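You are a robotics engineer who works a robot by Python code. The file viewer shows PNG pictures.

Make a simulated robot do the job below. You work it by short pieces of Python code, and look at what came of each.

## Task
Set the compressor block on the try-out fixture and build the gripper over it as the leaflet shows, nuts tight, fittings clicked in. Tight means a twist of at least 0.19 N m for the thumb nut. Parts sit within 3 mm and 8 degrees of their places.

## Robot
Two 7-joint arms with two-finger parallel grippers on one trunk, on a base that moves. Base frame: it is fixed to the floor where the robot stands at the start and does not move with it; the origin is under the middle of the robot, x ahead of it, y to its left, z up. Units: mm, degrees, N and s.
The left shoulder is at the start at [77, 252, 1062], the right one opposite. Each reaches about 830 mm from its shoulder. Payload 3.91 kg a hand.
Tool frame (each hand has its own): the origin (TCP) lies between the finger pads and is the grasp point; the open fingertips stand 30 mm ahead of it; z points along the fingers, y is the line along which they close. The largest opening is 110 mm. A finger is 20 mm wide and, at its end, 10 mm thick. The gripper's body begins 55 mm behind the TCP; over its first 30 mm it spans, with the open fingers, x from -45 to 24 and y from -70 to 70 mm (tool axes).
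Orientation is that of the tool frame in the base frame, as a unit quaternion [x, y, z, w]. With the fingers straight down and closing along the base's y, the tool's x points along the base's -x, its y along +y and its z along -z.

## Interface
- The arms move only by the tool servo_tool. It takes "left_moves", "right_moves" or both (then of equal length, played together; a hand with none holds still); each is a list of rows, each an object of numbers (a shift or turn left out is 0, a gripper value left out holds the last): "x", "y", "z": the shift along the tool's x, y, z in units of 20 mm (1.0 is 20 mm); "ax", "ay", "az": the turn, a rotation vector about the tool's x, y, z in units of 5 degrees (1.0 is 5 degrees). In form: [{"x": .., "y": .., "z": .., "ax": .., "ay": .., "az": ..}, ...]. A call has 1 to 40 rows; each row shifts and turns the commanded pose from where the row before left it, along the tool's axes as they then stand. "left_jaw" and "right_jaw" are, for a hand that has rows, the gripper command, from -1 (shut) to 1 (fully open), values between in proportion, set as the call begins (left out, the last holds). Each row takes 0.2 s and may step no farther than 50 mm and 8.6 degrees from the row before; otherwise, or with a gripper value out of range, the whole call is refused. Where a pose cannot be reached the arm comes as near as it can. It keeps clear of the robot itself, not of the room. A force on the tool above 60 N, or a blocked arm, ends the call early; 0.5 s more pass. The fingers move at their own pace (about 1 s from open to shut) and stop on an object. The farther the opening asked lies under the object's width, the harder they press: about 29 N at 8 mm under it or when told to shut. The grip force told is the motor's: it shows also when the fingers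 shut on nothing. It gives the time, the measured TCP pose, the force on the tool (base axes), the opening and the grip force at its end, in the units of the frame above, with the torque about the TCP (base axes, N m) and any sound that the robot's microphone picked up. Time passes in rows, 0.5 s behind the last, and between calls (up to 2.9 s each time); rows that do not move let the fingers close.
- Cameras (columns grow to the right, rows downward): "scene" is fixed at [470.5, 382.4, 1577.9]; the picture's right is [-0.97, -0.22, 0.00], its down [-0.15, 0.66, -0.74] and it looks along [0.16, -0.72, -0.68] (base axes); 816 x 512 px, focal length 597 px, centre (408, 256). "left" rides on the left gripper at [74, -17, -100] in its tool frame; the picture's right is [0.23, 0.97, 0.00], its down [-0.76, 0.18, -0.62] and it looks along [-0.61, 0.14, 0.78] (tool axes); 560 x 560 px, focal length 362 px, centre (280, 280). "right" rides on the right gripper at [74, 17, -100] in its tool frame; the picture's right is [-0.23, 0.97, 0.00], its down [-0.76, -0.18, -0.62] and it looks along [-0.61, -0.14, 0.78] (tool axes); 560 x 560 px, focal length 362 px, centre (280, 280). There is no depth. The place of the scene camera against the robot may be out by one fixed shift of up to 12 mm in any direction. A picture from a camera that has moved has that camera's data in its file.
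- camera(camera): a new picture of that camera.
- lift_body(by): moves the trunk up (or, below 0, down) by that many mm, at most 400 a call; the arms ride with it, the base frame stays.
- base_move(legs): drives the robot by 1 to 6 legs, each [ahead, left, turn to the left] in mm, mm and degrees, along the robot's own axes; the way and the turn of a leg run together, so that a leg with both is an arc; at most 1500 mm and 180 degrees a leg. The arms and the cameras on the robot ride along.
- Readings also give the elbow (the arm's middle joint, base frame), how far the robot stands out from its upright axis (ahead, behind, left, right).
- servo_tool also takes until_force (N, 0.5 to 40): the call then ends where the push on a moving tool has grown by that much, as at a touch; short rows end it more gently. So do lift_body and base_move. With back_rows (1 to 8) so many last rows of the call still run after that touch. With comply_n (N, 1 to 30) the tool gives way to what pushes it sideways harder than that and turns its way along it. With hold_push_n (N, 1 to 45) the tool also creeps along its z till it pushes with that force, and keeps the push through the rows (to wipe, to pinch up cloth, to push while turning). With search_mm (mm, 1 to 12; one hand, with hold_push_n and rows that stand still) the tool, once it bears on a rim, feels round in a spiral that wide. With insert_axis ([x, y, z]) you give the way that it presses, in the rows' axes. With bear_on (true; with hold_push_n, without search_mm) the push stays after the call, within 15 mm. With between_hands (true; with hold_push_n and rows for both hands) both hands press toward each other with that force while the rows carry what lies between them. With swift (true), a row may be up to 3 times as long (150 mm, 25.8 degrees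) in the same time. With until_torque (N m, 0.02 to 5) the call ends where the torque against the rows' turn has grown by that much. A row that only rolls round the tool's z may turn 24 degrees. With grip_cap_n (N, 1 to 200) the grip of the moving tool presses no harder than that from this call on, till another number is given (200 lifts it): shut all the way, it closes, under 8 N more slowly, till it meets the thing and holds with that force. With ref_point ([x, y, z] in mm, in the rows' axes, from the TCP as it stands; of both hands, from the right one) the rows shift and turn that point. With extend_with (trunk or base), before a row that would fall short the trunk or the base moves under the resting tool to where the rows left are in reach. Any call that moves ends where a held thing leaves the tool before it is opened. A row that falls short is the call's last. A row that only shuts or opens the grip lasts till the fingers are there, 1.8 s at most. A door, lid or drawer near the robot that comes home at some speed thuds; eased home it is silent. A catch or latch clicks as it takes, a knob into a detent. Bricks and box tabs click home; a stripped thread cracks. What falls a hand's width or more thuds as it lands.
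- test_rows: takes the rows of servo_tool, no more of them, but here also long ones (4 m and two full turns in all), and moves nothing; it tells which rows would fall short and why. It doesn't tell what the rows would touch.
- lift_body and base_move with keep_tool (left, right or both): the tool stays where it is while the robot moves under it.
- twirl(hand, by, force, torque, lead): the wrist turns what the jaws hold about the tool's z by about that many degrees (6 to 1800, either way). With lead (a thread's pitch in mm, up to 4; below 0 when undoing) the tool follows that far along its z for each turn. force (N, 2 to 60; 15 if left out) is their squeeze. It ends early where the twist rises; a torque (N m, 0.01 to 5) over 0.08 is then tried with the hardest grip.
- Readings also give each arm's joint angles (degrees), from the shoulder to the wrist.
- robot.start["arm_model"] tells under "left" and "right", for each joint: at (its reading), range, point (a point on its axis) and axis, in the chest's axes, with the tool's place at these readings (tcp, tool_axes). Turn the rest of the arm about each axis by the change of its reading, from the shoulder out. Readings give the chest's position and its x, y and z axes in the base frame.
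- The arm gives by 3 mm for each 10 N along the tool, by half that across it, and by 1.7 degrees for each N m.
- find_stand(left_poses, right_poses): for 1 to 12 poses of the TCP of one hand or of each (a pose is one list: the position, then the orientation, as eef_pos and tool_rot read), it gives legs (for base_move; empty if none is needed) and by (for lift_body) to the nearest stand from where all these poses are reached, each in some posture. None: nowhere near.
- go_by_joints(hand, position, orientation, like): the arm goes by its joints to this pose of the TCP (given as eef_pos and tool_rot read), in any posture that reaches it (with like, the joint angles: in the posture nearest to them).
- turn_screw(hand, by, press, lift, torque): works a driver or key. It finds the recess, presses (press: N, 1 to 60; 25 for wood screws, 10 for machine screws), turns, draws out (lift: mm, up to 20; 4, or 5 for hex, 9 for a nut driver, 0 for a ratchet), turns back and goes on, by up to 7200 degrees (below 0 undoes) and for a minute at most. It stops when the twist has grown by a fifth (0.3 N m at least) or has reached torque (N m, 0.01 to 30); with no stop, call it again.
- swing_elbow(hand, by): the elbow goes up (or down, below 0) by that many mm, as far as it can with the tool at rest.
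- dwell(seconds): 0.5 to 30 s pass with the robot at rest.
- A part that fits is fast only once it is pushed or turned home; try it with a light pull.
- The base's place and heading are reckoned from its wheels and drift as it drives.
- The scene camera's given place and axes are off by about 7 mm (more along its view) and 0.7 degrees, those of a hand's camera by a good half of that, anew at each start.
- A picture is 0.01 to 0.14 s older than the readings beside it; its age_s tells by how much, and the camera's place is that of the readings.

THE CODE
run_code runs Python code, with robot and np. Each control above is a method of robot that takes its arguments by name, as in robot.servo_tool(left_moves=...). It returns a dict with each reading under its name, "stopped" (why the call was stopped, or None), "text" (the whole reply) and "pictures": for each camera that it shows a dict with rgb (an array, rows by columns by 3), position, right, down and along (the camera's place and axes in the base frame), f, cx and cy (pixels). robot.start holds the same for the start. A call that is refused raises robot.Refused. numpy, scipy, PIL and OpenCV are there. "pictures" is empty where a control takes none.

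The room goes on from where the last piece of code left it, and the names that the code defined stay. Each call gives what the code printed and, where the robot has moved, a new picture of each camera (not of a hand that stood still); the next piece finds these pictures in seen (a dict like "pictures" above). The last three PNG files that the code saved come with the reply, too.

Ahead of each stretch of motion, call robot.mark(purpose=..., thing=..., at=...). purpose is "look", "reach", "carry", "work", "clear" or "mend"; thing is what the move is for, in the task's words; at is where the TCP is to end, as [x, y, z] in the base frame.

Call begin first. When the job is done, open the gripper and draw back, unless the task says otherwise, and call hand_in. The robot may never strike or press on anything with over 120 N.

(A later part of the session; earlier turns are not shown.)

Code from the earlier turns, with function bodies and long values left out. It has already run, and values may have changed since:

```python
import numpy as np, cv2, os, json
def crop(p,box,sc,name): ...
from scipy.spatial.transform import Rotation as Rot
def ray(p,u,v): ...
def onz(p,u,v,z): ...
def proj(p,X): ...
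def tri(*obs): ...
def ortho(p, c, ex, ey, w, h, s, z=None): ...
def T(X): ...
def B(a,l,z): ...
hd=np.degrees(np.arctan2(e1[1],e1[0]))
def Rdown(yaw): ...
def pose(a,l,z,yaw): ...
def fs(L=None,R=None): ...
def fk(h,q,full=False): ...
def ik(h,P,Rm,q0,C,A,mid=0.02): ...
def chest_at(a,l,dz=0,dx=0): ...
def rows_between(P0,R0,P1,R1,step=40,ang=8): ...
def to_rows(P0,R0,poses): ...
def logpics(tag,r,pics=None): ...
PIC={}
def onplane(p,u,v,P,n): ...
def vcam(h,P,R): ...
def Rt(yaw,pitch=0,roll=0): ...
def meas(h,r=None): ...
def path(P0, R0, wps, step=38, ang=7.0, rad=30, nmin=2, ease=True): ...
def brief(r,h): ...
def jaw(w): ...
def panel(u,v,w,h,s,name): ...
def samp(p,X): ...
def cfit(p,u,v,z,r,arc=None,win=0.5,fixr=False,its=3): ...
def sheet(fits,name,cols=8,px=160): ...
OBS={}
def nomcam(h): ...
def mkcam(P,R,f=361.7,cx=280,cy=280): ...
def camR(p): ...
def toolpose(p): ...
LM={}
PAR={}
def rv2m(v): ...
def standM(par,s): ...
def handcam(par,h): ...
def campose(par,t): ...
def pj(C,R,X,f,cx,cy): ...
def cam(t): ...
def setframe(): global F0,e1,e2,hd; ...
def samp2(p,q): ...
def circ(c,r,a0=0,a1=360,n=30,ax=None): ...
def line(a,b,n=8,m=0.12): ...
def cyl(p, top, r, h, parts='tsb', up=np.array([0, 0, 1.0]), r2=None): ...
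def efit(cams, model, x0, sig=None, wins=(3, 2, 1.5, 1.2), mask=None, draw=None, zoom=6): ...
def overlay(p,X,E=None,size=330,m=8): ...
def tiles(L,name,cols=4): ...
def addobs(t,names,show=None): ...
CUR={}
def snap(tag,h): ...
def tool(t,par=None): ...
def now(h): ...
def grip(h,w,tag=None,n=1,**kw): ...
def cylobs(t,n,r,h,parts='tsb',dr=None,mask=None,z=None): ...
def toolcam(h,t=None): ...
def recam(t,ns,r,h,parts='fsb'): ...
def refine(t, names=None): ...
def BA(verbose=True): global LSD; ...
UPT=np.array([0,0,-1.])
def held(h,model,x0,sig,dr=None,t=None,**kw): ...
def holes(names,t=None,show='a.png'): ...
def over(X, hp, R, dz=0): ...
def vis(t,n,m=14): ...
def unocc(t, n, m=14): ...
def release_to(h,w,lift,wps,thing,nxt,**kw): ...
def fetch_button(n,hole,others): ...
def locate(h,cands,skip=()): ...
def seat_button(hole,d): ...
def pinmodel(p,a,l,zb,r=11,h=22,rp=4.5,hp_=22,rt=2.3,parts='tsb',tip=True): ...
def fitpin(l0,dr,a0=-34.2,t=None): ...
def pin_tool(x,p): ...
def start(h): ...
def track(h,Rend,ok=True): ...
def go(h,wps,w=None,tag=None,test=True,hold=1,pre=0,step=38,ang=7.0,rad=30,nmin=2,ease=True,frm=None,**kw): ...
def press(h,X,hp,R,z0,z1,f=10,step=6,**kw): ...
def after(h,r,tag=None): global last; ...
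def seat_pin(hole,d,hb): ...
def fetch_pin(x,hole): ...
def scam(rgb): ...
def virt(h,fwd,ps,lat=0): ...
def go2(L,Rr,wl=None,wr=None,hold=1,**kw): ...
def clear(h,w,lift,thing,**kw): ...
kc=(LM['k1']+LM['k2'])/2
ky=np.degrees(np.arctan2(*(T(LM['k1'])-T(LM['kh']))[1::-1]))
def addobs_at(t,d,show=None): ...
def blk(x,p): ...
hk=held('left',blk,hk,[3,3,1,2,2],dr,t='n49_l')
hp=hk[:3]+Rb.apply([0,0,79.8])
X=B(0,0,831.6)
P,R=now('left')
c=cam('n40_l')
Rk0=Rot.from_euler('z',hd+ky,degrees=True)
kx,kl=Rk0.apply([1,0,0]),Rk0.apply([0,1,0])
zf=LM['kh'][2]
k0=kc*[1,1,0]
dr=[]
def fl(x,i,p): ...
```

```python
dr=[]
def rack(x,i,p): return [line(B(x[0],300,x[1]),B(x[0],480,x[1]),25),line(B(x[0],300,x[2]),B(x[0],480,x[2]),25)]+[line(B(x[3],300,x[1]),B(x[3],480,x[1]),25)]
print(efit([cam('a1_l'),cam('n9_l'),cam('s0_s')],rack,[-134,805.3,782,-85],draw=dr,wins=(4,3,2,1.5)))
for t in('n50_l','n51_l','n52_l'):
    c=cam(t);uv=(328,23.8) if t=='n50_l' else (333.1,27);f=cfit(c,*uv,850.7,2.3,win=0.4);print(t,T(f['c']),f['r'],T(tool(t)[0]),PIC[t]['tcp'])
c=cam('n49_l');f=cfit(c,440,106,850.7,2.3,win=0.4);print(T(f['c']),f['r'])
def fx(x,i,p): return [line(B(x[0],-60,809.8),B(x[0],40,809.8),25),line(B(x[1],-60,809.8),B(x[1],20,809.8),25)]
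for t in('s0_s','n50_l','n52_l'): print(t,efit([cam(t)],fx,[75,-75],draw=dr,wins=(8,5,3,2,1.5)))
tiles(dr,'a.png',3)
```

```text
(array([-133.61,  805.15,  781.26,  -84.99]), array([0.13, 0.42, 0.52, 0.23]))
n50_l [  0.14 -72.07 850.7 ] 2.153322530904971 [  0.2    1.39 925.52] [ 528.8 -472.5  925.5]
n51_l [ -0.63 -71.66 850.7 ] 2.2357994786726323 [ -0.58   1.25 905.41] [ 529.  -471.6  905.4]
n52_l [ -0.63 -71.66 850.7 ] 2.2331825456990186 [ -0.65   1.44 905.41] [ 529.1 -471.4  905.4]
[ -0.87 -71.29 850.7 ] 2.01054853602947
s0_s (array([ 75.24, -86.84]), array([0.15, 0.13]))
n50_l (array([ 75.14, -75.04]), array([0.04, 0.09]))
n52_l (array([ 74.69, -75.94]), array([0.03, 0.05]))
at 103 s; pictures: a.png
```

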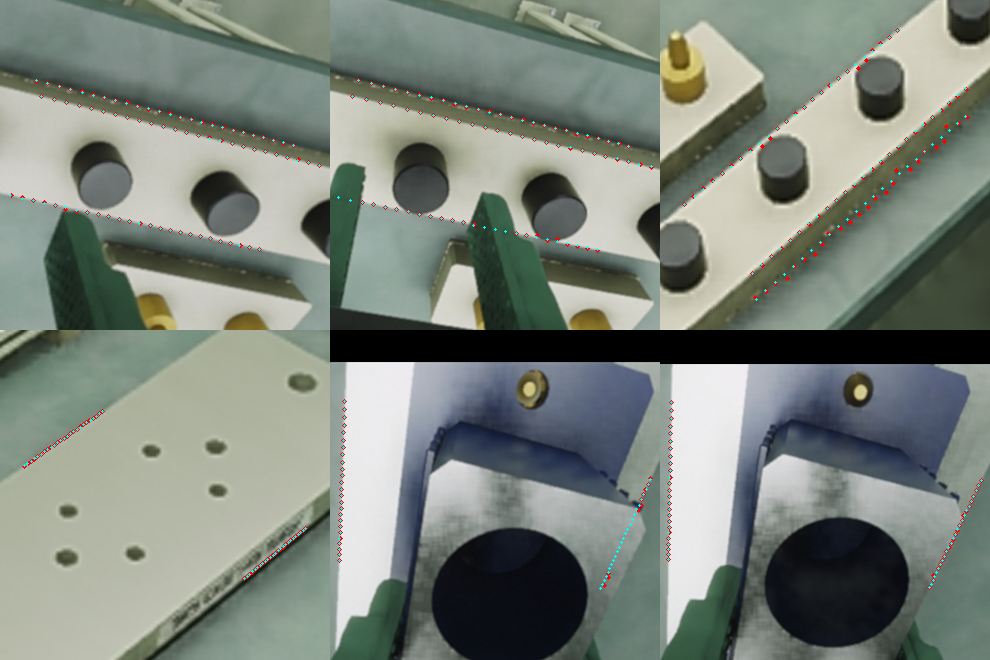

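```python
def post(p,a,l,zb,r,h,rp,hp_,rt,tip=True,bot=True):
    m=cyl(p,B(a,l,zb+h),r,h,'tsb' if bot else 'ts')
    if tip: m+=[circ(B(a,l,zb+h+hp_),rt,n=12)]+cyl(p,B(a,l,zb+h+hp_*0.5),rp,hp_*0.5,'sb')
    return m
cS=cam('s0_s');c2=cam('s2_l')
print(T(tri((cS,245.5,245.5),(c2,392.3,294.5))[0]),T(tri((cS,243,229.5),(c2,400,316))[0]))
dr=[]
xp,sd=efit([cS,c2],lambda x,i,p:post(p,*x),[200,352,808,14,130,6.5,27,3],draw=dr,wins=(5,3,2,1.5,1.2));print(xp,sd)
xq,sd=efit([cS],lambda x,i,p:post(p,*x,*xp[2:]),[200,443],draw=dr,wins=(5,3,2,1.5,1.2));print(xq,sd)
tiles(dr,'a.png')
```

```text
[201.53 350.45 937.41] [200.24 349.43 972.32]
[200.03 349.79 808.19  13.97 129.5    6.89  35.25   3.07] [0.09 0.05 0.25 0.07 0.24 0.07 0.18 0.11]
[200.12 439.69] [0.12 0.08]
at 103 s; pictures: a.png
```

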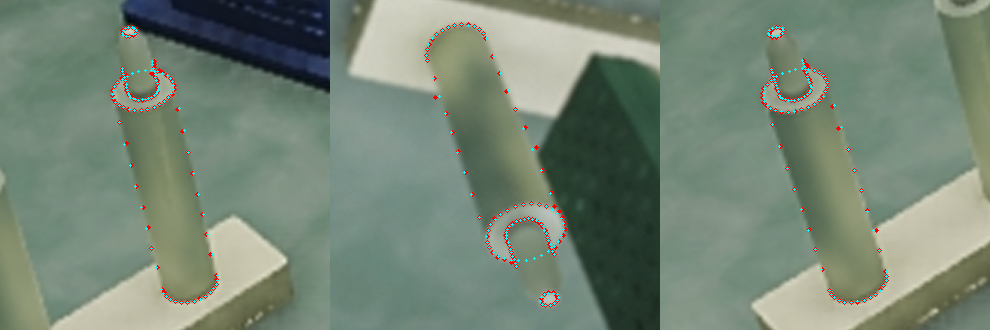

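```python
P,R=start('left');robot.mark(purpose="clear",thing="compressor block",at=list(P+[0,0,70]))
grip('left',84)
go('left',[(now('left')[0]+[0,0,62],R)],hold=0)
blockview=CUR['left']
robot.mark(purpose="reach",thing="post",at=list(B(200,350,930)))
go('left',[(B(150,270,1025),Rt(18)),(B(200,349.8,1018),Rt(0))],w=52,hold=2,rad=60)
c=cam(blockview);dr=[]
x,sd=efit([c],lambda x,i,p:[circ(B(x[0],x[1]-27,x[2]),20.5,n=40),circ(B(x[0],x[1]+27,x[2]),20.5,n=40),circ(B(x[0],x[1]-72,x[2]-69.8),5.4,n=20)],[0,0,913],draw=dr,wins=(5,3,2,1.5));print('block top',x,sd)
def fitpost(l0,dr,a0=200):
    c=cam(CUR['left'])
    x,sd=efit([c],lambda x,i,p:cyl(p,B(x[0],x[1],937.7),14,20,'t')+[circ(B(x[0],x[1],973),3.07,n=12)]+cyl(p,B(x[2],x[3],850),14,41.8,'sb'),[a0,l0,a0,l0],draw=dr,wins=(6,4,3,2,1.5));print('post',x,sd);return x
x=fitpost(349.8,dr);tiles(dr,'a.png')
```

```text
n53_l t 104.9 T [ -1.57   2.15 904.73] rot [  0.29   0.39 -90.14] F [ 0.02  0.14 -2.39] M [ 0.01 -0.04  0.01] w 84.1 g 0.0 q [88, 14, -85, 105, -110, 95, -2] []
n54_l t 105.8 T [ -0.38   1.87 960.27] rot [  0.29   0.27 -90.07] F [ 0.8  -0.67 -0.3 ] M [-0.01 -0.02 -0.01] w 84.1 g 0.0 q [93, 14, -80, 107, -105, 99, 0] []
   rows 2 err(bench) [ 1.19 -0.28 -6.46] [ 0.04 -0.05 -0.02]
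n55_l t 109.2 T [ 199.25  349.62 1017.23] rot [0.1  0.   0.02] F [ 0.36  0.45 -0.43] M [-0.02 -0.01  0.02] w 52.3 g 0.0 q [103, 44, -76, 72, -97, 97, -153] []
   rows 17 err(bench) [-0.75 -0.18 -0.77] [0.1  0.   0.02]
block top [  0.51   1.8  914.18] [0.03 0.04 0.1 ]
post [199.05 349.13 198.98 349.19] [0.05 0.04 0.08 0.07]
at 109 s; pictures: scene, left, a.png
```

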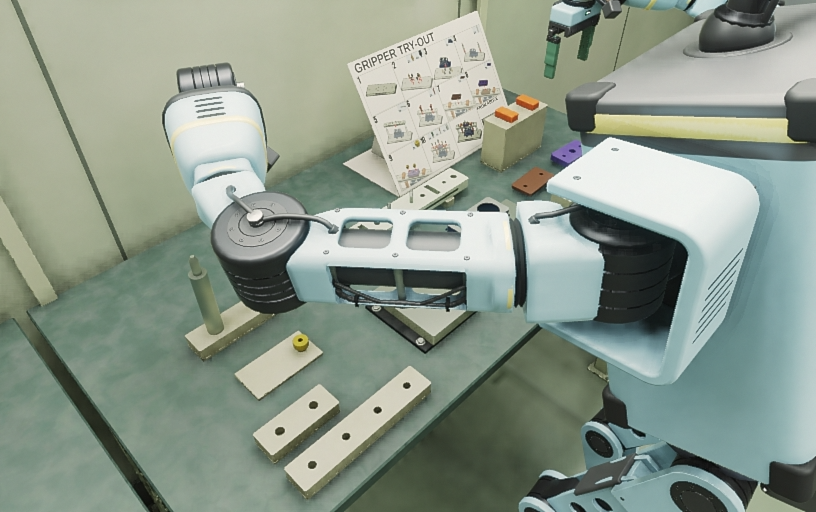

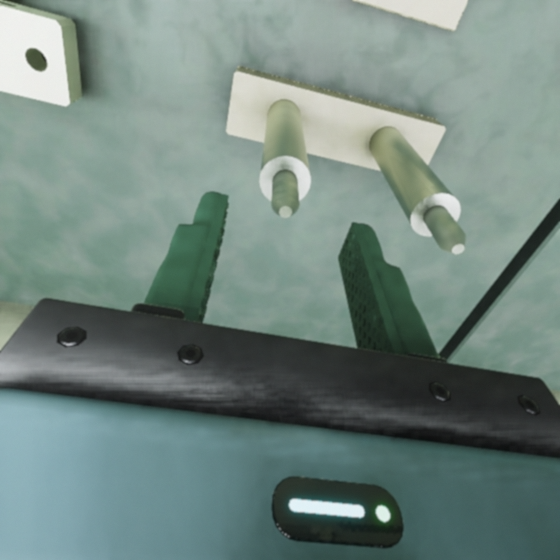

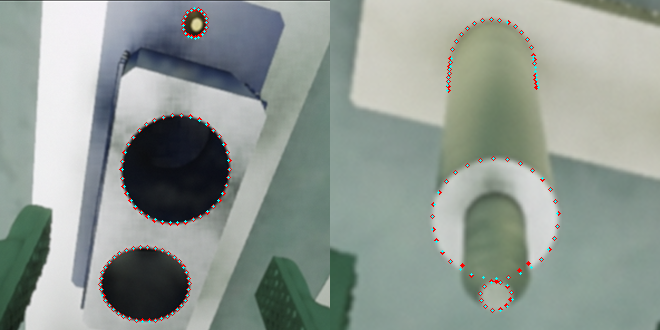

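```python
def post_tool(x,p):
    top=np.array([x[0],x[1],x[2]]);u=np.array([-np.sin(np.radians(x[3])),-np.sin(np.radians(x[4])),-1.]);u/=np.linalg.norm(u)
    return cyl(p,top,14,20,'n',up=u)+cyl(p,top-u*50,14,79.7,'sb',up=u)+cyl(p,top+u*17,6.9,17,'sb',up=u)
def grab_post(x):
    go('left',[(B(x[0],x[1],985),Rt(0)),(B(x[0],x[1],931),Rt(0))],step=25,rad=10,hold=2)
    P,R=now('left');dr=[];d=R.inv().apply(B(x[0],x[1],937.7)-P);print(d)
    hq=held('left',post_tool,list(d)+[0,0],[3,3,.3,1,1],dr,wins=(6,4,3,2,1.5));tiles(dr,'a.png')
    assert abs(hq[0])<3 and abs(hq[1])<2
    r=grip('left',0);assert 26<r['left_width']<29.5
    return hq
hq=grab_post(x)
robot.mark(purpose="carry",thing="post",at=list(B(0,-165,933)))
P,R=start('left')
go('left',[(P+[0,0,66],R)],step=18,hold=1)
dr=[];hq=held('left',post_tool,hq,[3,3,.3,1,1],dr,wins=(4,3,2,1.5));tiles(dr,'a.png')
crop(PIC[CUR['left']],(220,90,360,330),4,'b.png')
```

```text
n56_l t 110.7 T [197.93 349.01 934.35] rot [ 0.05 -0.09 -0.03] F [ 0.02  0.   -0.15] M [ 0.01  0.01 -0.01] w 52.3 g 0.0 q [95, 43, -78, 71, -100, 88, -153] []
   rows 7 err(bench) [-1.12 -0.12  3.35] [ 0.05 -0.09 -0.03]
[-1.13  0.11 -3.35]
held [-1.43  0.61 -3.38  0.14  0.06] [0.17 0.05 0.27 0.05 0.04]
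n57_l t 111.5 T [197.56 348.95 934.48] rot [ 0.06 -0.05 -0.03] F [-0.71 -0.13  0.07] M [-0.01  0.09  0.01] w 27.9 g 28.7 q [95, 43, -78, 71, -100, 88, -153] []
n58_l t 113.1 T [198.61 348.93 999.73] rot [ 0.04 -0.06 -0.01] F [ 0.06  1.   -6.9 ] M [-0.01  0.02  0.02] w 27.9 g 28.8 q [101, 44, -76, 73, -98, 95, -152] []
   rows 6 err(bench) [ 1.05 -0.02 -0.74] [ 0.03 -0.04 -0.  ]
held [-1.95 -0.18 -3.22  0.14  0.19] [0.2  0.06 0.32 0.07 0.04]
at 113 s; pictures: scene, left, a.png, b.png
```

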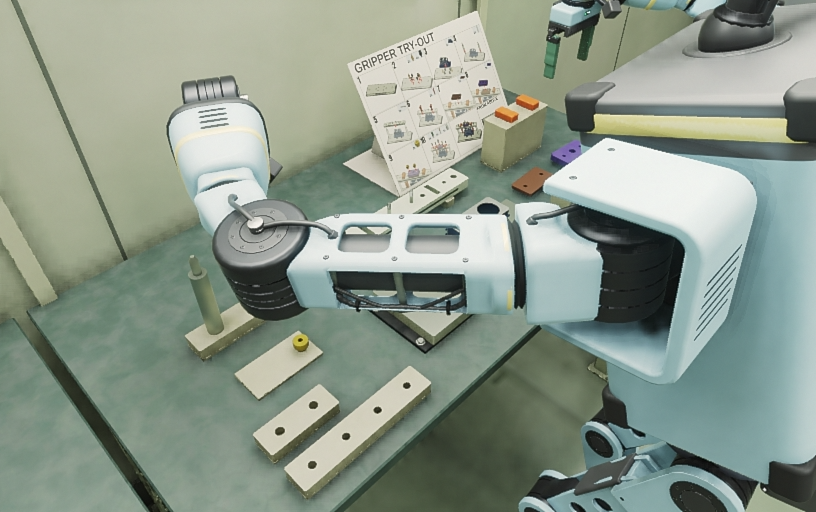

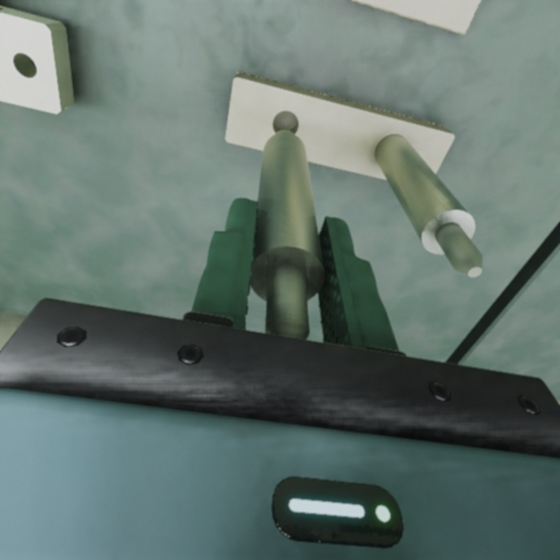

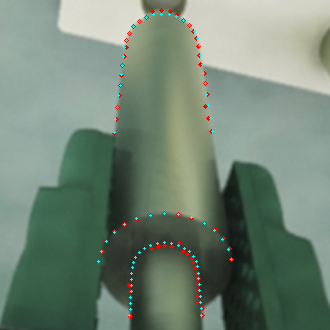

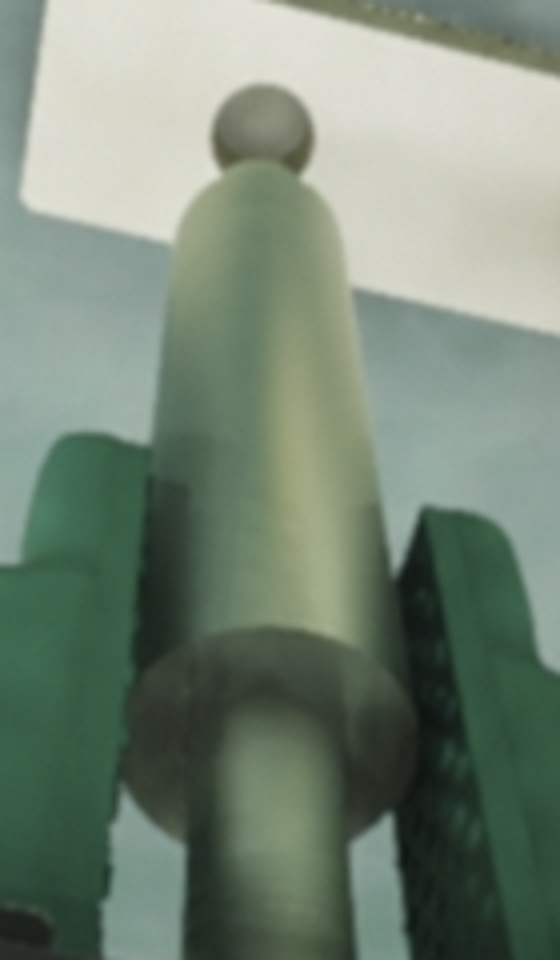

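```python
def post_hp(hq):
    u=np.array([np.sin(np.radians(hq[3])),np.sin(np.radians(hq[4])),1.]);return hq[:3]+u*129.7
hp=post_hp(hq);print(hp)
go('left',[(B(108,200,1002),Rt(0)),(B(100,-135,1000),Rt(0)),(over(LM['hR'],hp,Rt(0),52),Rt(0)),(over(LM['hR'],hp,Rt(0),36),Rt(0))],rad=50,hold=2)
t=CUR['left'];c=cam(t);print(proj(c,LM['hR']),proj(c,LM['bR3']),proj(c,LM['bR2']))
crop(c,(220,90,360,230),6,'a.png')
```

```text
[ -1.63   0.24 126.48]
n59_l t 117.4 T [  -0.22 -162.79  970.15] rot [ 0.05 -0.09  0.01] F [ 0.48 -0.17 -7.  ] M [0.   0.01 0.03] w 27.9 g 28.7 q [99, -14, -86, 76, -102, 94, -91] []
   rows 21 err(bench) [ 1.41  2.38 -2.08] [ 0.05 -0.09  0.01]
[281.78 135.39] [236.71 334.26] [266.18 339.06]
at 117 s; pictures: scene, left, a.png
```

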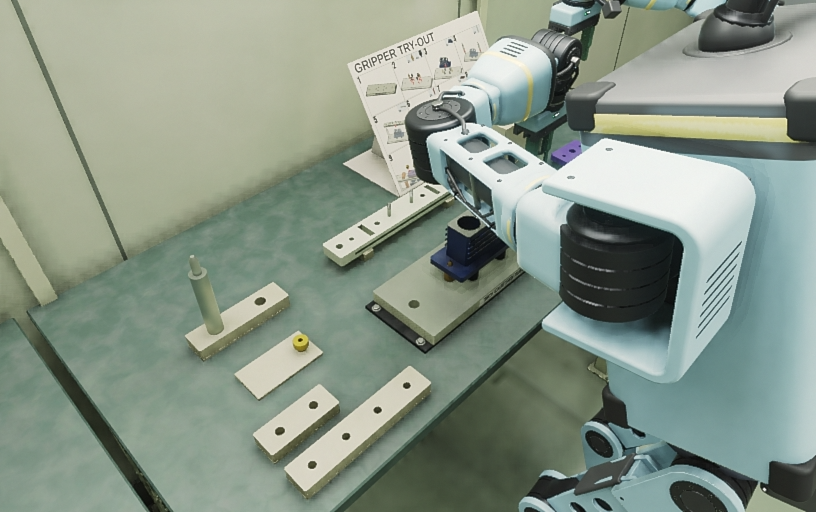

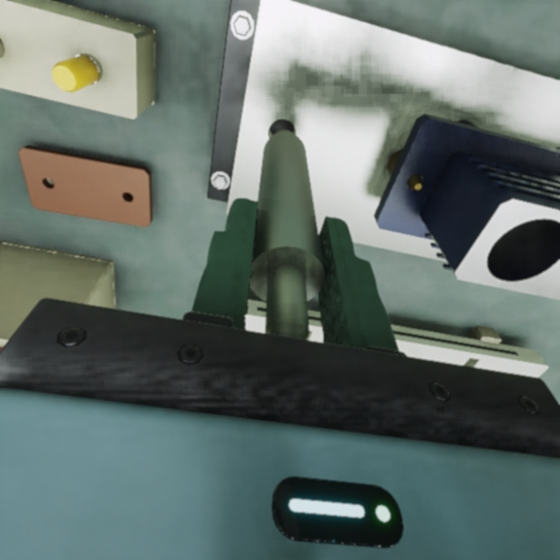

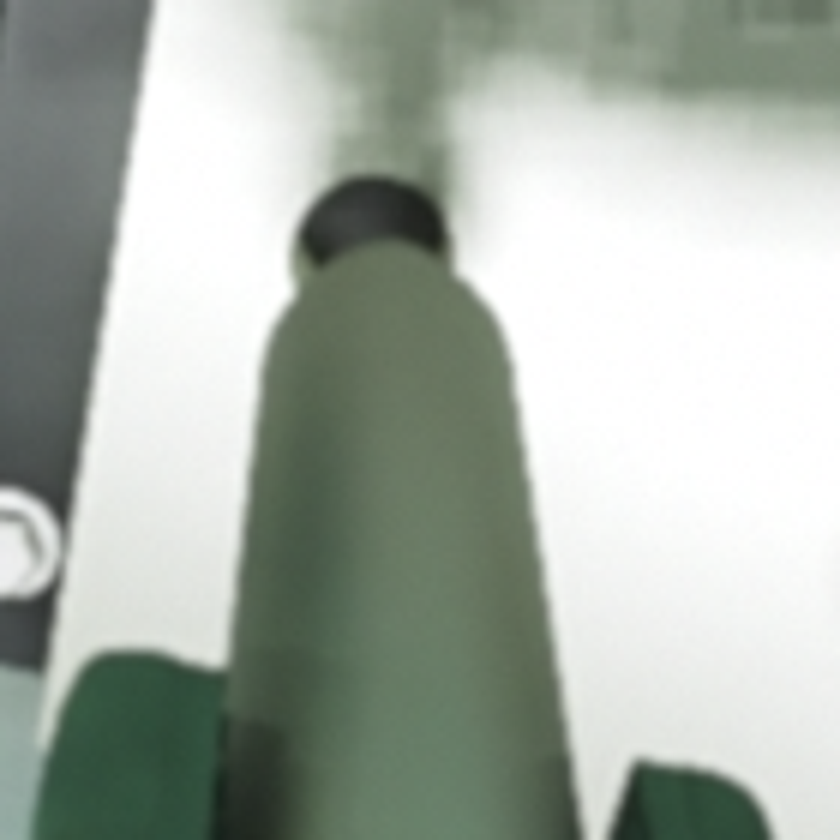

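```python
t=CUR['left'];c=cam(t);fits=[]
f=cfit(c,282,132.5,809.8,10,arc=(85,275),fixr=True,win=0.25);fits.append(('hR',c,f));OBS[(t,'hR')]=f['uv'];print(T(f['c']))
addobs_at(t,dict(gL=(127.5,197),gR=(48.5,182.5)),fits);sheet(fits,'a.png',cols=3)
BA();setframe();dr=[]
hq=held('left',post_tool,hq,[3,3,.05,1,1],dr,wins=(3,2,1.5));tiles(dr,'b.png');hp=post_hp(hq)
P,R=now('left');print(hp,'hole in tool',R.inv().apply(LM['hR']-P),T(P),PAR['p'+t])
```

```text
[  -0.93 -164.74  809.8 ]
cost 34.7 n 220
scene [14.88 -6.57 -2.34 -0.42 -0.13 -1.43] sd [1.32 0.94 2.11 0.09 0.08 0.05]
camleft [ 3.84 -4.01 -7.98  0.08  0.17 -0.07] sd [0.42 0.25 0.63 0.07 0.09 0.05]
camright [-0.8   2.76 -2.58  0.46  0.03 -0.1 ] sd [0.35 0.26 0.68 0.06 0.08 0.07]
tip3 [ 0.38 -0.34  1.08] sd [0.09 0.7  0.18]
st0 [-7.49 -7.08 -0.88] sd [0.66 0.65 0.1 ]
st2 [ 0.02 -0.27  0.48] sd [0.71 0.8  0.15]
st3 [0.19 2.26 0.41] sd [0.48 0.45 0.06]
{'a1_l': 0.04, 'n12_l': 0.04, 'n15_l': 0.02, 'n18_l': 0.04, 'n24_l': 0.04, 'n2_l': 0.03, 'n30_l': 0.02, 'n40_l': 0.05, 'n41_r': 0.05, 'n42_l': 0.02, 'n43_r': 0.03, 'n48_r': 0.03, 'n49_l': 0.03, 'n59_l': 0.07, 'n6_l': 0.06, 'n9_l': 0.02, 's0_r': 0.05, 's0_s': 0.07, 's1_r': 0.04, 's2_l': 0.08, 's2_r': 0.07, 'left': 0.34, 'right': 0.37}
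bad []
held [-1.92 -0.1  -3.21 -0.09  0.17] [0.06 0.03 0.05 0.07 0.05]
[ -2.14   0.27 126.49] hole in tool [  0.67  -1.77 161.02] [   0.3  -162.91  970.71] [ 0.28 -0.13  0.56 -0.05 -0.01  0.03]
at 117 s; pictures: a.png, b.png
```

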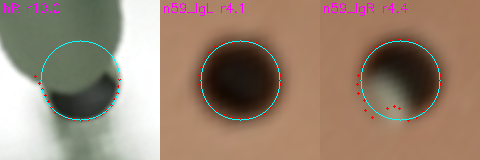

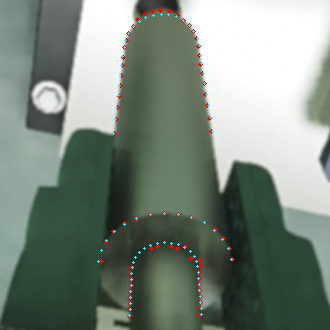

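```python
hp[0]=-1.7
r=press('left',LM['hR'],hp,Rt(0),30,-6,f=12,step=6)
```

```text
n60_l t 119.9 T [  -3.14 -166.47  936.96] rot [-0.75 -0.22 -0.08] F [ 0.07  2.08 -6.5 ] M [ 0.14 -0.01  0.03] w 27.9 g 28.8 q [97, -16, -89, 74, -104, 92, -91] ["stopped in row 7 (left hand): the force on the tool changed by as much as was asked; the commanded pose now lies on the row's line, as far along as the tool got"]
   held point off target [-0.96  0.39  0.8 ]
at 120 s; pictures: scene, left
```

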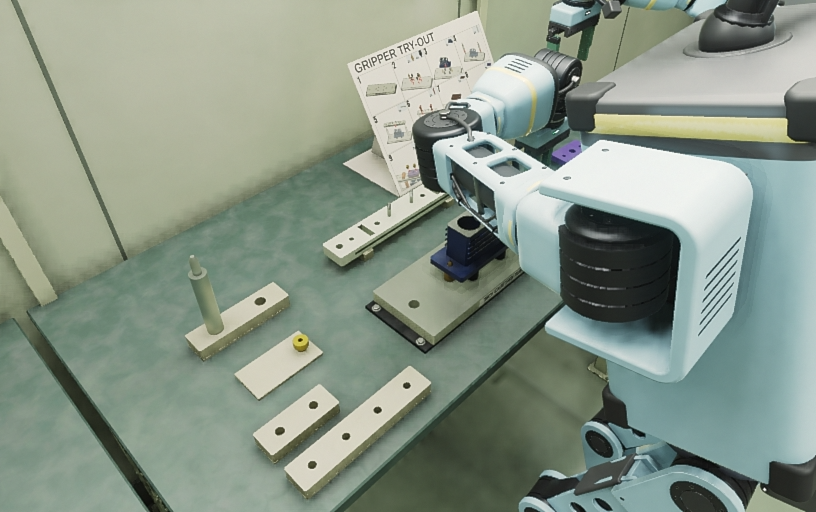

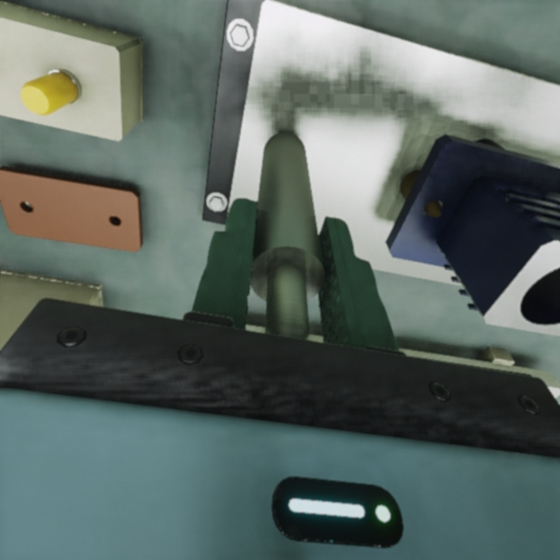

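```python
release_to('left',52,95,[(B(170,370,1032),Rt(3)),(B(200.1,439.7,1018),Rt(3))],'post','post',rad=30,hold=2)
dr=[];x=fitpost(439.7,dr);tiles(dr,'a.png')
```

```text
n61_l t 120.6 T [  -2.57 -167.37  937.09] rot [ 0.04 -0.23 -0.11] F [ 0.2   0.57 -1.22] M [-0.01  0.   -0.03] w 51.7 g 0.0 q [97, -15, -89, 74, -104, 91, -91] []
n62_l t 125.5 T [ 198.76  439.26 1018.9 ] rot [-0.09 -0.06 -2.95] F [ 0.43  0.58 -0.17] M [ 0.02 -0.01  0.01] w 51.7 g 0.0 q [104, 49, -78, 64, -97, 95, -163] []
   rows 24 err(bench) [-1.34 -0.44  0.9 ] [-0.09 -0.06  0.05]
post [199.6  439.26 199.68 439.14] [0.05 0.05 0.08 0.07]
at 125 s; pictures: scene, left, a.png
```

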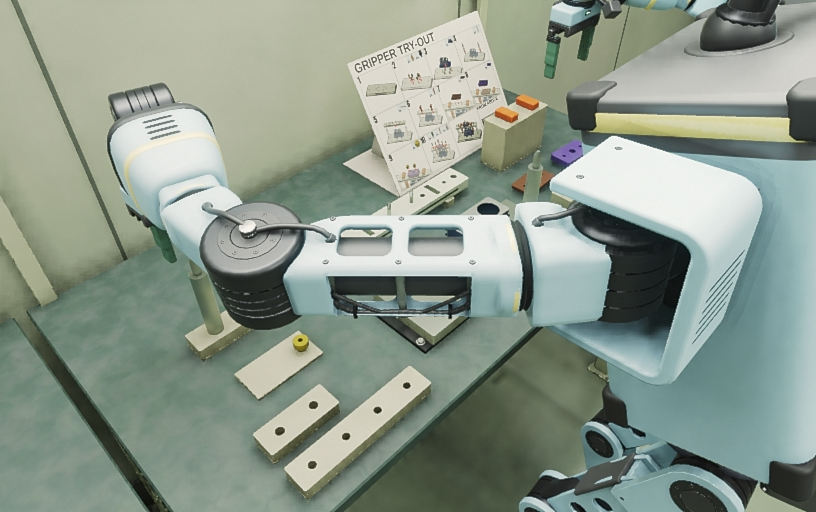

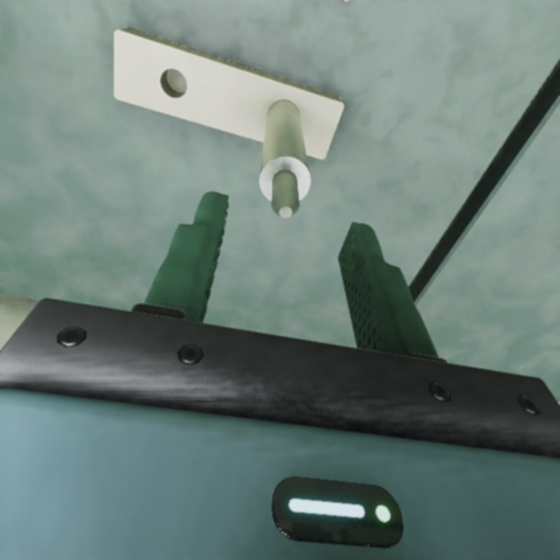

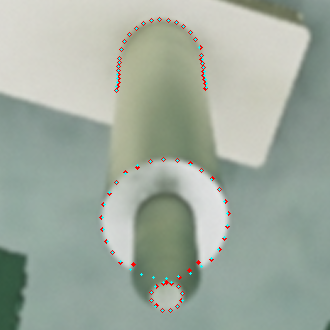

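```python
def grab_post(x,yaw):
    go('left',[(B(x[0],x[1],985),Rt(yaw)),(B(x[0],x[1],931),Rt(yaw))],step=25,rad=10,hold=2)
    P,R=now('left');dr=[];d=R.inv().apply(B(x[0],x[1],937.7)-P);print(d)
    hq=held('left',post_tool,list(d)+[0,0],[3,3,.3,1,1],dr,wins=(6,4,3,2,1.5));tiles(dr,'a.png')
    assert abs(hq[0])<3 and abs(hq[1])<2
    r=grip('left',0);assert 26<r['left_width']<29.5
    return hq
hq0=grab_post(x,3)
robot.mark(purpose="carry",thing="post",at=list(B(0,165,933)))
P,R=start('left');hp=post_hp(hq0);hp[1]=0.2
go('left',[(P+[0,0,75],R),(over(LM['hL'],hp,Rt(0),70),Rt(0)),(over(LM['hL'],hp,Rt(0),37),Rt(0))],rad=25,hold=2,step=32)
t=CUR['left'];c=cam(t);uv=proj(c,LM['hL']);fits=[]
f=cfit(c,*uv,809.8,10,arc=(85,275),fixr=True,win=0.3);fits.append(('hL',c,f));OBS[(t,'hL')]=f['uv'];print(T(f['c']));sheet(fits,'a.png',cols=1);refine(t)
dr=[];hq=held('left',post_tool,hq0,[3,3,.05,1,1],dr,wins=(3,2,1.5));tiles(dr,'b.png');print(post_hp(hq0),post_hp(hq))
P,R=now('left');print('hole in tool',R.inv().apply(LM['hL']-P))
```

```text
n63_l t 126.9 T [198.96 439.57 931.29] rot [-0.11 -0.03 -2.96] F [ 0.21 -0.08 -0.19] M [0.01 0.03 0.  ] w 51.7 g 0.1 q [96, 48, -80, 62, -98, 86, -164] []
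   rows 7 err(bench) [-0.63  0.3   0.29] [-0.11 -0.03  0.04]
[-0.62 -0.32 -6.41]
held [-0.97  0.27 -6.81  0.15 -0.17] [0.35 0.1  0.57 0.09 0.04]
n64_l t 127.7 T [198.85 439.84 931.29] rot [-0.1  -0.04 -2.97] F [-0.14  0.18  0.11] M [-0.    0.02 -0.01] w 27.7 g 29.4 q [96, 48, -80, 62, -98, 86, -164] []
n65_l t 131.6 T [  0.16 165.01 969.11] rot [-0.18 -0.05 -0.35] F [ 0.01  0.16 -6.87] M [ 0.01  0.03 -0.01] w 27.7 g 29.1 q [97, 43, -84, 123, -99, 93, -101] []
   rows 18 err(bench) [ 0.8   0.29 -0.47] [-0.18 -0.05 -0.35]
[ -1.27 165.04 809.8 ]
refine n65_l [ 0.74 -0.62  0.22 -0.03 -0.03  0.  ] res 0.1325 T [  1.12 164.9  969.33]
held [-1.01 -0.04 -6.81 -0.08 -0.02] [0.07 0.04 0.05 0.07 0.05]
[ -0.64  -0.11 122.89] [ -1.2   -0.08 122.89]
hole in tool [  1.38  -0.46 159.63]
at 132 s; pictures: scene, left, a.png, b.png
```

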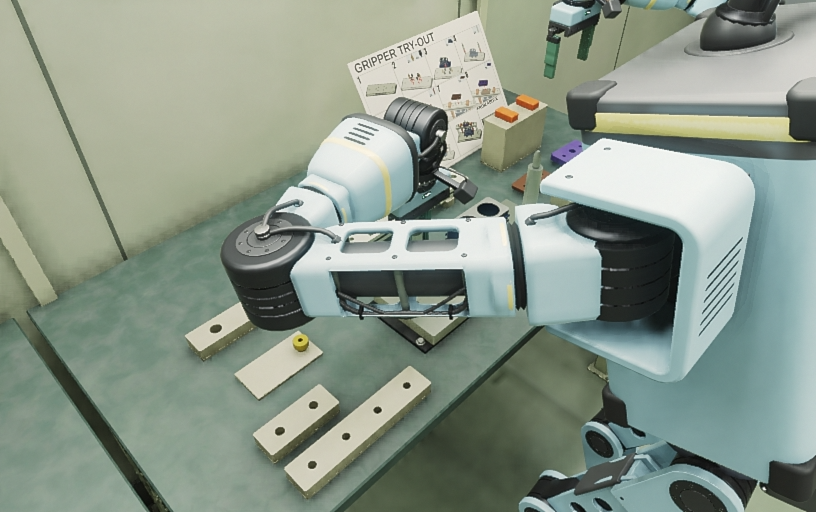

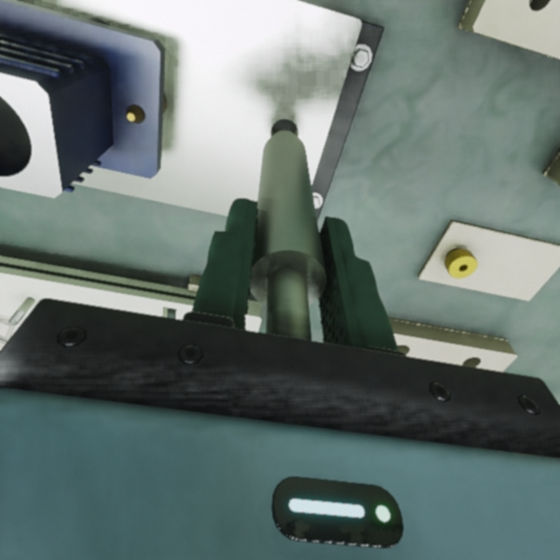

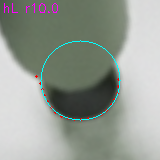

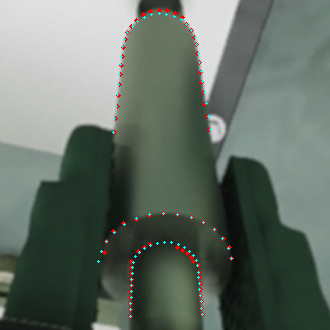

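```python
hp=np.array([-0.7,-0.05,122.9])
r=press('left',LM['hL'],hp,Rt(0),31,-6,f=12,step=6)
# beam geometry from earlier pictures
cS=cam('s0_s');dr=[]
zb=T(LM['bL3'])[2]
def beam(x,i,p):
    return [line(B(200-x[0],-150,zb),B(200-x[0],150,zb),30),line(B(200+x[0],-40,zb),B(200+x[0],170,zb),25),line(B(200-x[0],140,zb-x[1]),B(200-x[0],183,zb-x[1]),10),line(B(180,x[2],zb),B(220,x[2],zb),10),line(B(180,x[2],zb-x[1]),B(220,x[2],zb-x[1]),10)]
print(zb,efit([cS],beam,[25,24,185],draw=dr,wins=(4,3,2,1.5)))
c49=cam('n49_l')
for uvs,uv4 in (((389.3,205),(46,94)[::1]),):
    pass
print('stud L top',T(tri((cS,389.3,204.5),(c49,64,204))[0]),'stud R top',T(tri((cS,411.3,190.5),(c49,46,94))[0]))
tiles(dr,'a.png');crop(c49,(0,0,180,320),4,'b.png');crop(cS,(315,160,480,275),7,'c.png')
```

```text
n66_l t 134.0 T [ -0.57 165.19 932.77] rot [-0.2   0.02 -0.29] F [ 0.06  0.64 -6.3 ] M [-0.04 -0.01 -0.01] w 27.7 g 29.3 q [94, 43, -86, 122, -104, 90, -101] ["stopped in row 8 (left hand): the force on the tool changed by as much as was asked; the commanded pose now lies on the row's line, as far along as the tool got"]
   held point off target [0.1  0.66 0.18]
821.6450869912838 (array([ 35.22,  20.55, 185.65]), array([0.17, 0.54, 0.25]))
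stud L top [200.11  31.21 850.53] stud R top [200.42 -32.6  851.5 ]
at 134 s; pictures: scene, left, a.png, b.png, c.png
```

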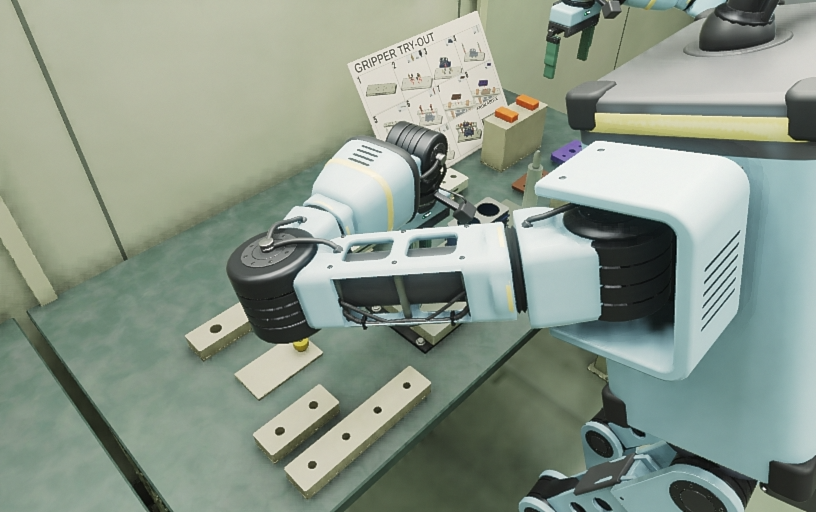

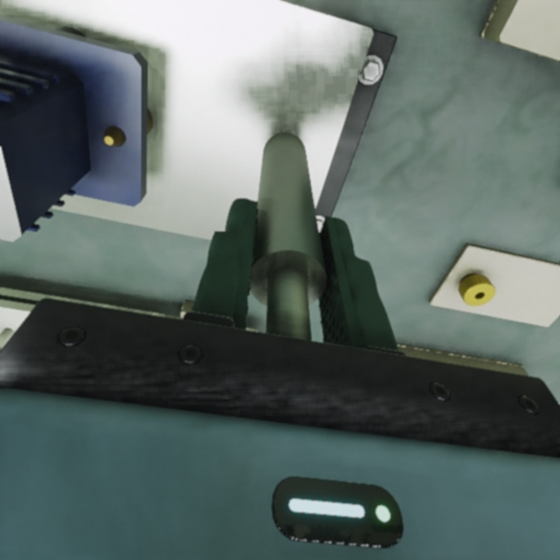

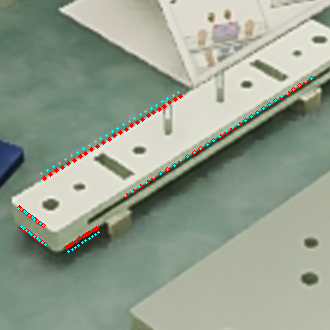

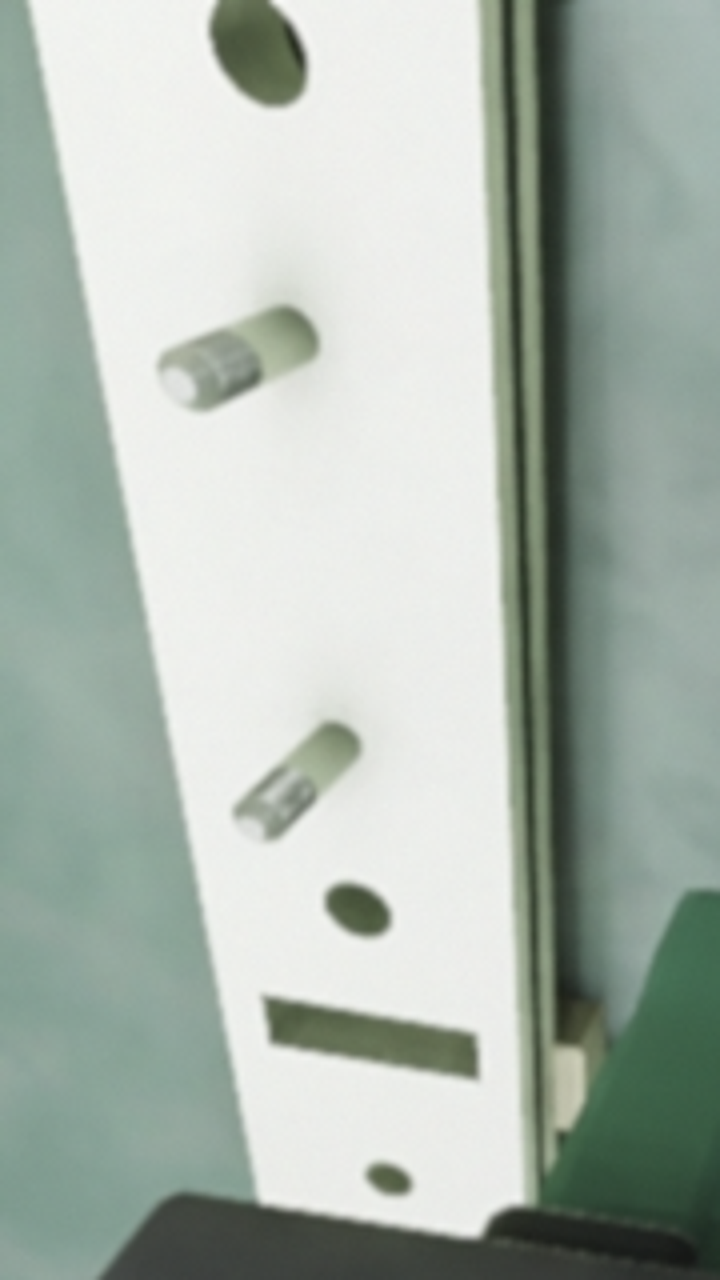

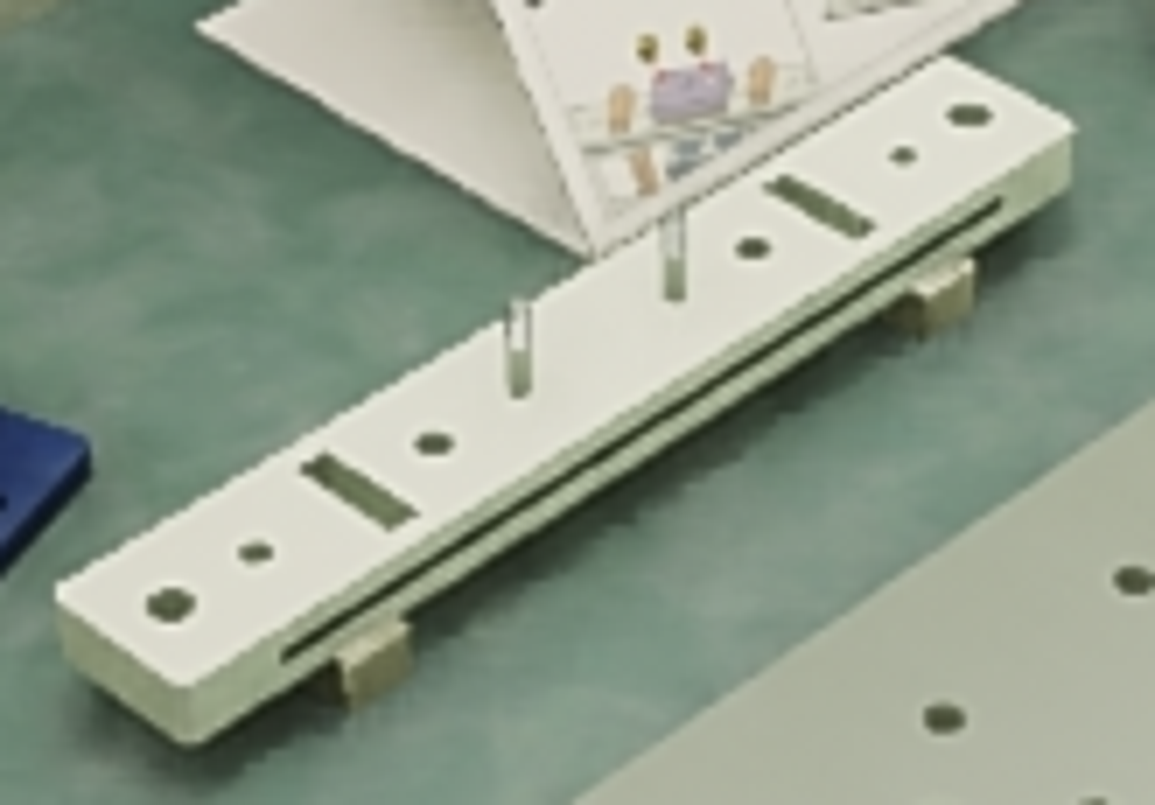

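```python
clear('left',52,92,'post',step=30)
robot.mark(purpose="reach",thing="beam",at=list(B(200,0,829)))
go('left',[(B(130,70,1015),Rt(50)),(B(200,0,890),Rt(90))],w=84,hold=2,rad=70)
t=CUR['left'];c=cam(t);print({n:proj(c,LM[n]).round(0).tolist() for n in('bR1','bL1','bL2','bR2')})
```

```text
n67_l t 134.8 T [ -0.52 165.15 932.73] rot [-0.19 -0.   -0.29] F [-0.07  0.12 -1.54] M [-0.03 -0.02  0.01] w 52.0 g 0.0 q [94, 43, -86, 122, -104, 90, -101] []
n68_l t 136.3 T [  -0.8   163.95 1024.58] rot [-0.18 -0.01 -0.32] F [-0.23 -0.39 -0.3 ] M [ 0.01 -0.01  0.01] w 52.0 g 0.1 q [102, 43, -79, 124, -91, 98, -100] []
   rows 5 err(bench) [-0.28 -1.2  -0.15] [-0.18 -0.01 -0.32]
n69_l t 139.7 T [197.94   1.92 888.65] rot [ -0.04   0.24 -89.95] F [ 0.25 -0.07 -0.23] M [ 0.    0.   -0.03] w 83.6 g 0.0 q [95, -2, -85, 46, -104, 84, -42] []
   rows 17 err(bench) [-2.06  1.92 -1.35] [-0.18  0.12  0.05]
{'bR1': [320.0, 37.0], 'bL1': [258.0, 285.0], 'bL2': [240.0, 354.0], 'bR2': [390.0, -237.0]}
at 140 s; pictures: scene, left
```

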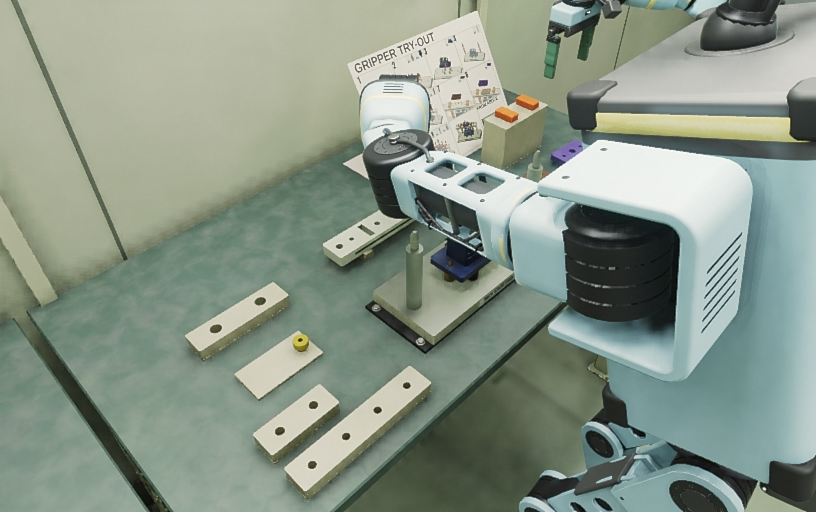

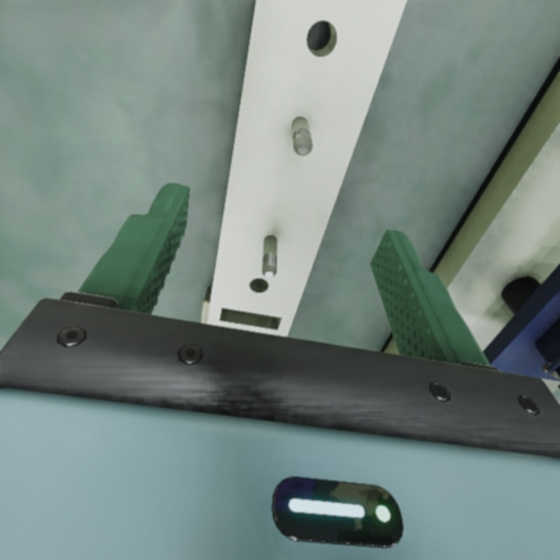

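```python
t=CUR['left'];fits=[];addobs(t,['bR1','bL1'],fits);sheet(fits,'a.png',cols=2);BA();setframe();print(T(now('left')[0]))
c=cam(t);dr=[];zb=T(LM['bL3'])[2]
print(efit([c],lambda x,i,p:[line(B(x[0],-80,zb),B(x[0],90,zb),25),line(B(x[1],-70,zb),B(x[1],90,zb),25)],[175,225],draw=dr,wins=(8,5,3,2)))
bc=(LM['bL3']+LM['bR3'])/2;print(T(bc),T(LM['bL3']),T(LM['bR3']))
go('left',[(bc+[0,0,35],Rt(90)),(bc+[0,0,7],Rt(90))],step=20,rad=10,hold=2)
def beam_tool(x,p):
    Rb=Rot.from_euler('zy',[x[3],x[4]],degrees=True);o=np.array(x[:3]);ax=(Rb.apply([1,0,0]),Rb.apply([0,1,0]));f=lambda *v:o+Rb.apply(v);u=Rb.apply(UPT)
    return [circ(f(66,0,0),5.85,ax=ax,n=30),line(f(70,HW,0),f(15,HW,0),12),line(f(70,-HW,0),f(15,-HW,0),12),line(f(-25,HW,0),f(-40,HW,0),4),line(f(-25,-HW,0),f(-40,-HW,0),4)]+cyl(p,f(32,0,-26),3.9,26,'sb',up=u)+[circ(f(32,0,-30),2.2,ax=ax,n=10)]
HW=25
P,R=now('left');d=R.inv().apply(bc-P);print(d)
hbm=held('left',beam_tool,list(d)+[0,0],[3,3,.5,1,.2],dr,wins=(6,4,3,2,1.5));tiles(dr,'b.png')
```

```text
cost 36.4 n 226
scene [14.78 -6.49 -2.29 -0.43 -0.13 -1.42] sd [1.31 0.93 2.08 0.09 0.08 0.05]
camleft [ 3.85 -4.1  -7.95  0.06  0.15 -0.09] sd [0.4  0.24 0.63 0.06 0.09 0.05]
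camright [-0.78  2.72 -2.59  0.45  0.02 -0.12] sd [0.34 0.26 0.68 0.06 0.08 0.07]
tip3 [ 0.38 -0.37  1.07] sd [0.09 0.69 0.18]
st0 [-7.53 -7.17 -0.88] sd [0.65 0.65 0.1 ]
st2 [ 0.04 -0.32  0.51] sd [0.7  0.8  0.15]
st3 [0.62 1.96 0.36] sd [0.36 0.37 0.06]
{'a1_l': 0.03, 'n12_l': 0.04, 'n15_l': 0.02, 'n18_l': 0.04, 'n24_l': 0.04, 'n2_l': 0.03, 'n30_l': 0.02, 'n40_l': 0.05, 'n41_r': 0.05, 'n42_l': 0.02, 'n43_r': 0.03, 'n48_r': 0.03, 'n49_l': 0.03, 'n59_l': 0.08, 'n65_l': 0.03, 'n69_l': 0.01, 'n6_l': 0.06, 'n9_l': 0.02, 's0_r': 0.05, 's0_s': 0.07, 's1_r': 0.04, 's2_l': 0.08, 's2_r': 0.07, 'left': 0.34, 'right': 0.38}
bad []
[198.71   1.35 888.55]
(array([171.78, 228.26]), array([0.03, 0.03]))
[199.94  -0.2  821.7 ] [200.04 164.75 821.7 ] [ 199.84 -165.16  821.7 ]
n70_l t 140.8 T [199.79  -0.41 830.2 ] rot [  0.12   0.12 -89.76] F [-0.14 -0.19 -0.46] M [ 0.02  0.01 -0.02] w 83.6 g 0.0 q [90, -7, -87, 35, -106, 78, -47] []
   rows 5 err(bench) [-0.15 -0.2   1.5 ] [0.   0.16 0.24]
[-0.23 -0.15  8.5 ]
held [-0.14  0.15  2.97 -0.85 -1.34] [0.03 0.08 0.29 0.08 0.21]
at 141 s; pictures: scene, left, a.png, b.png
```

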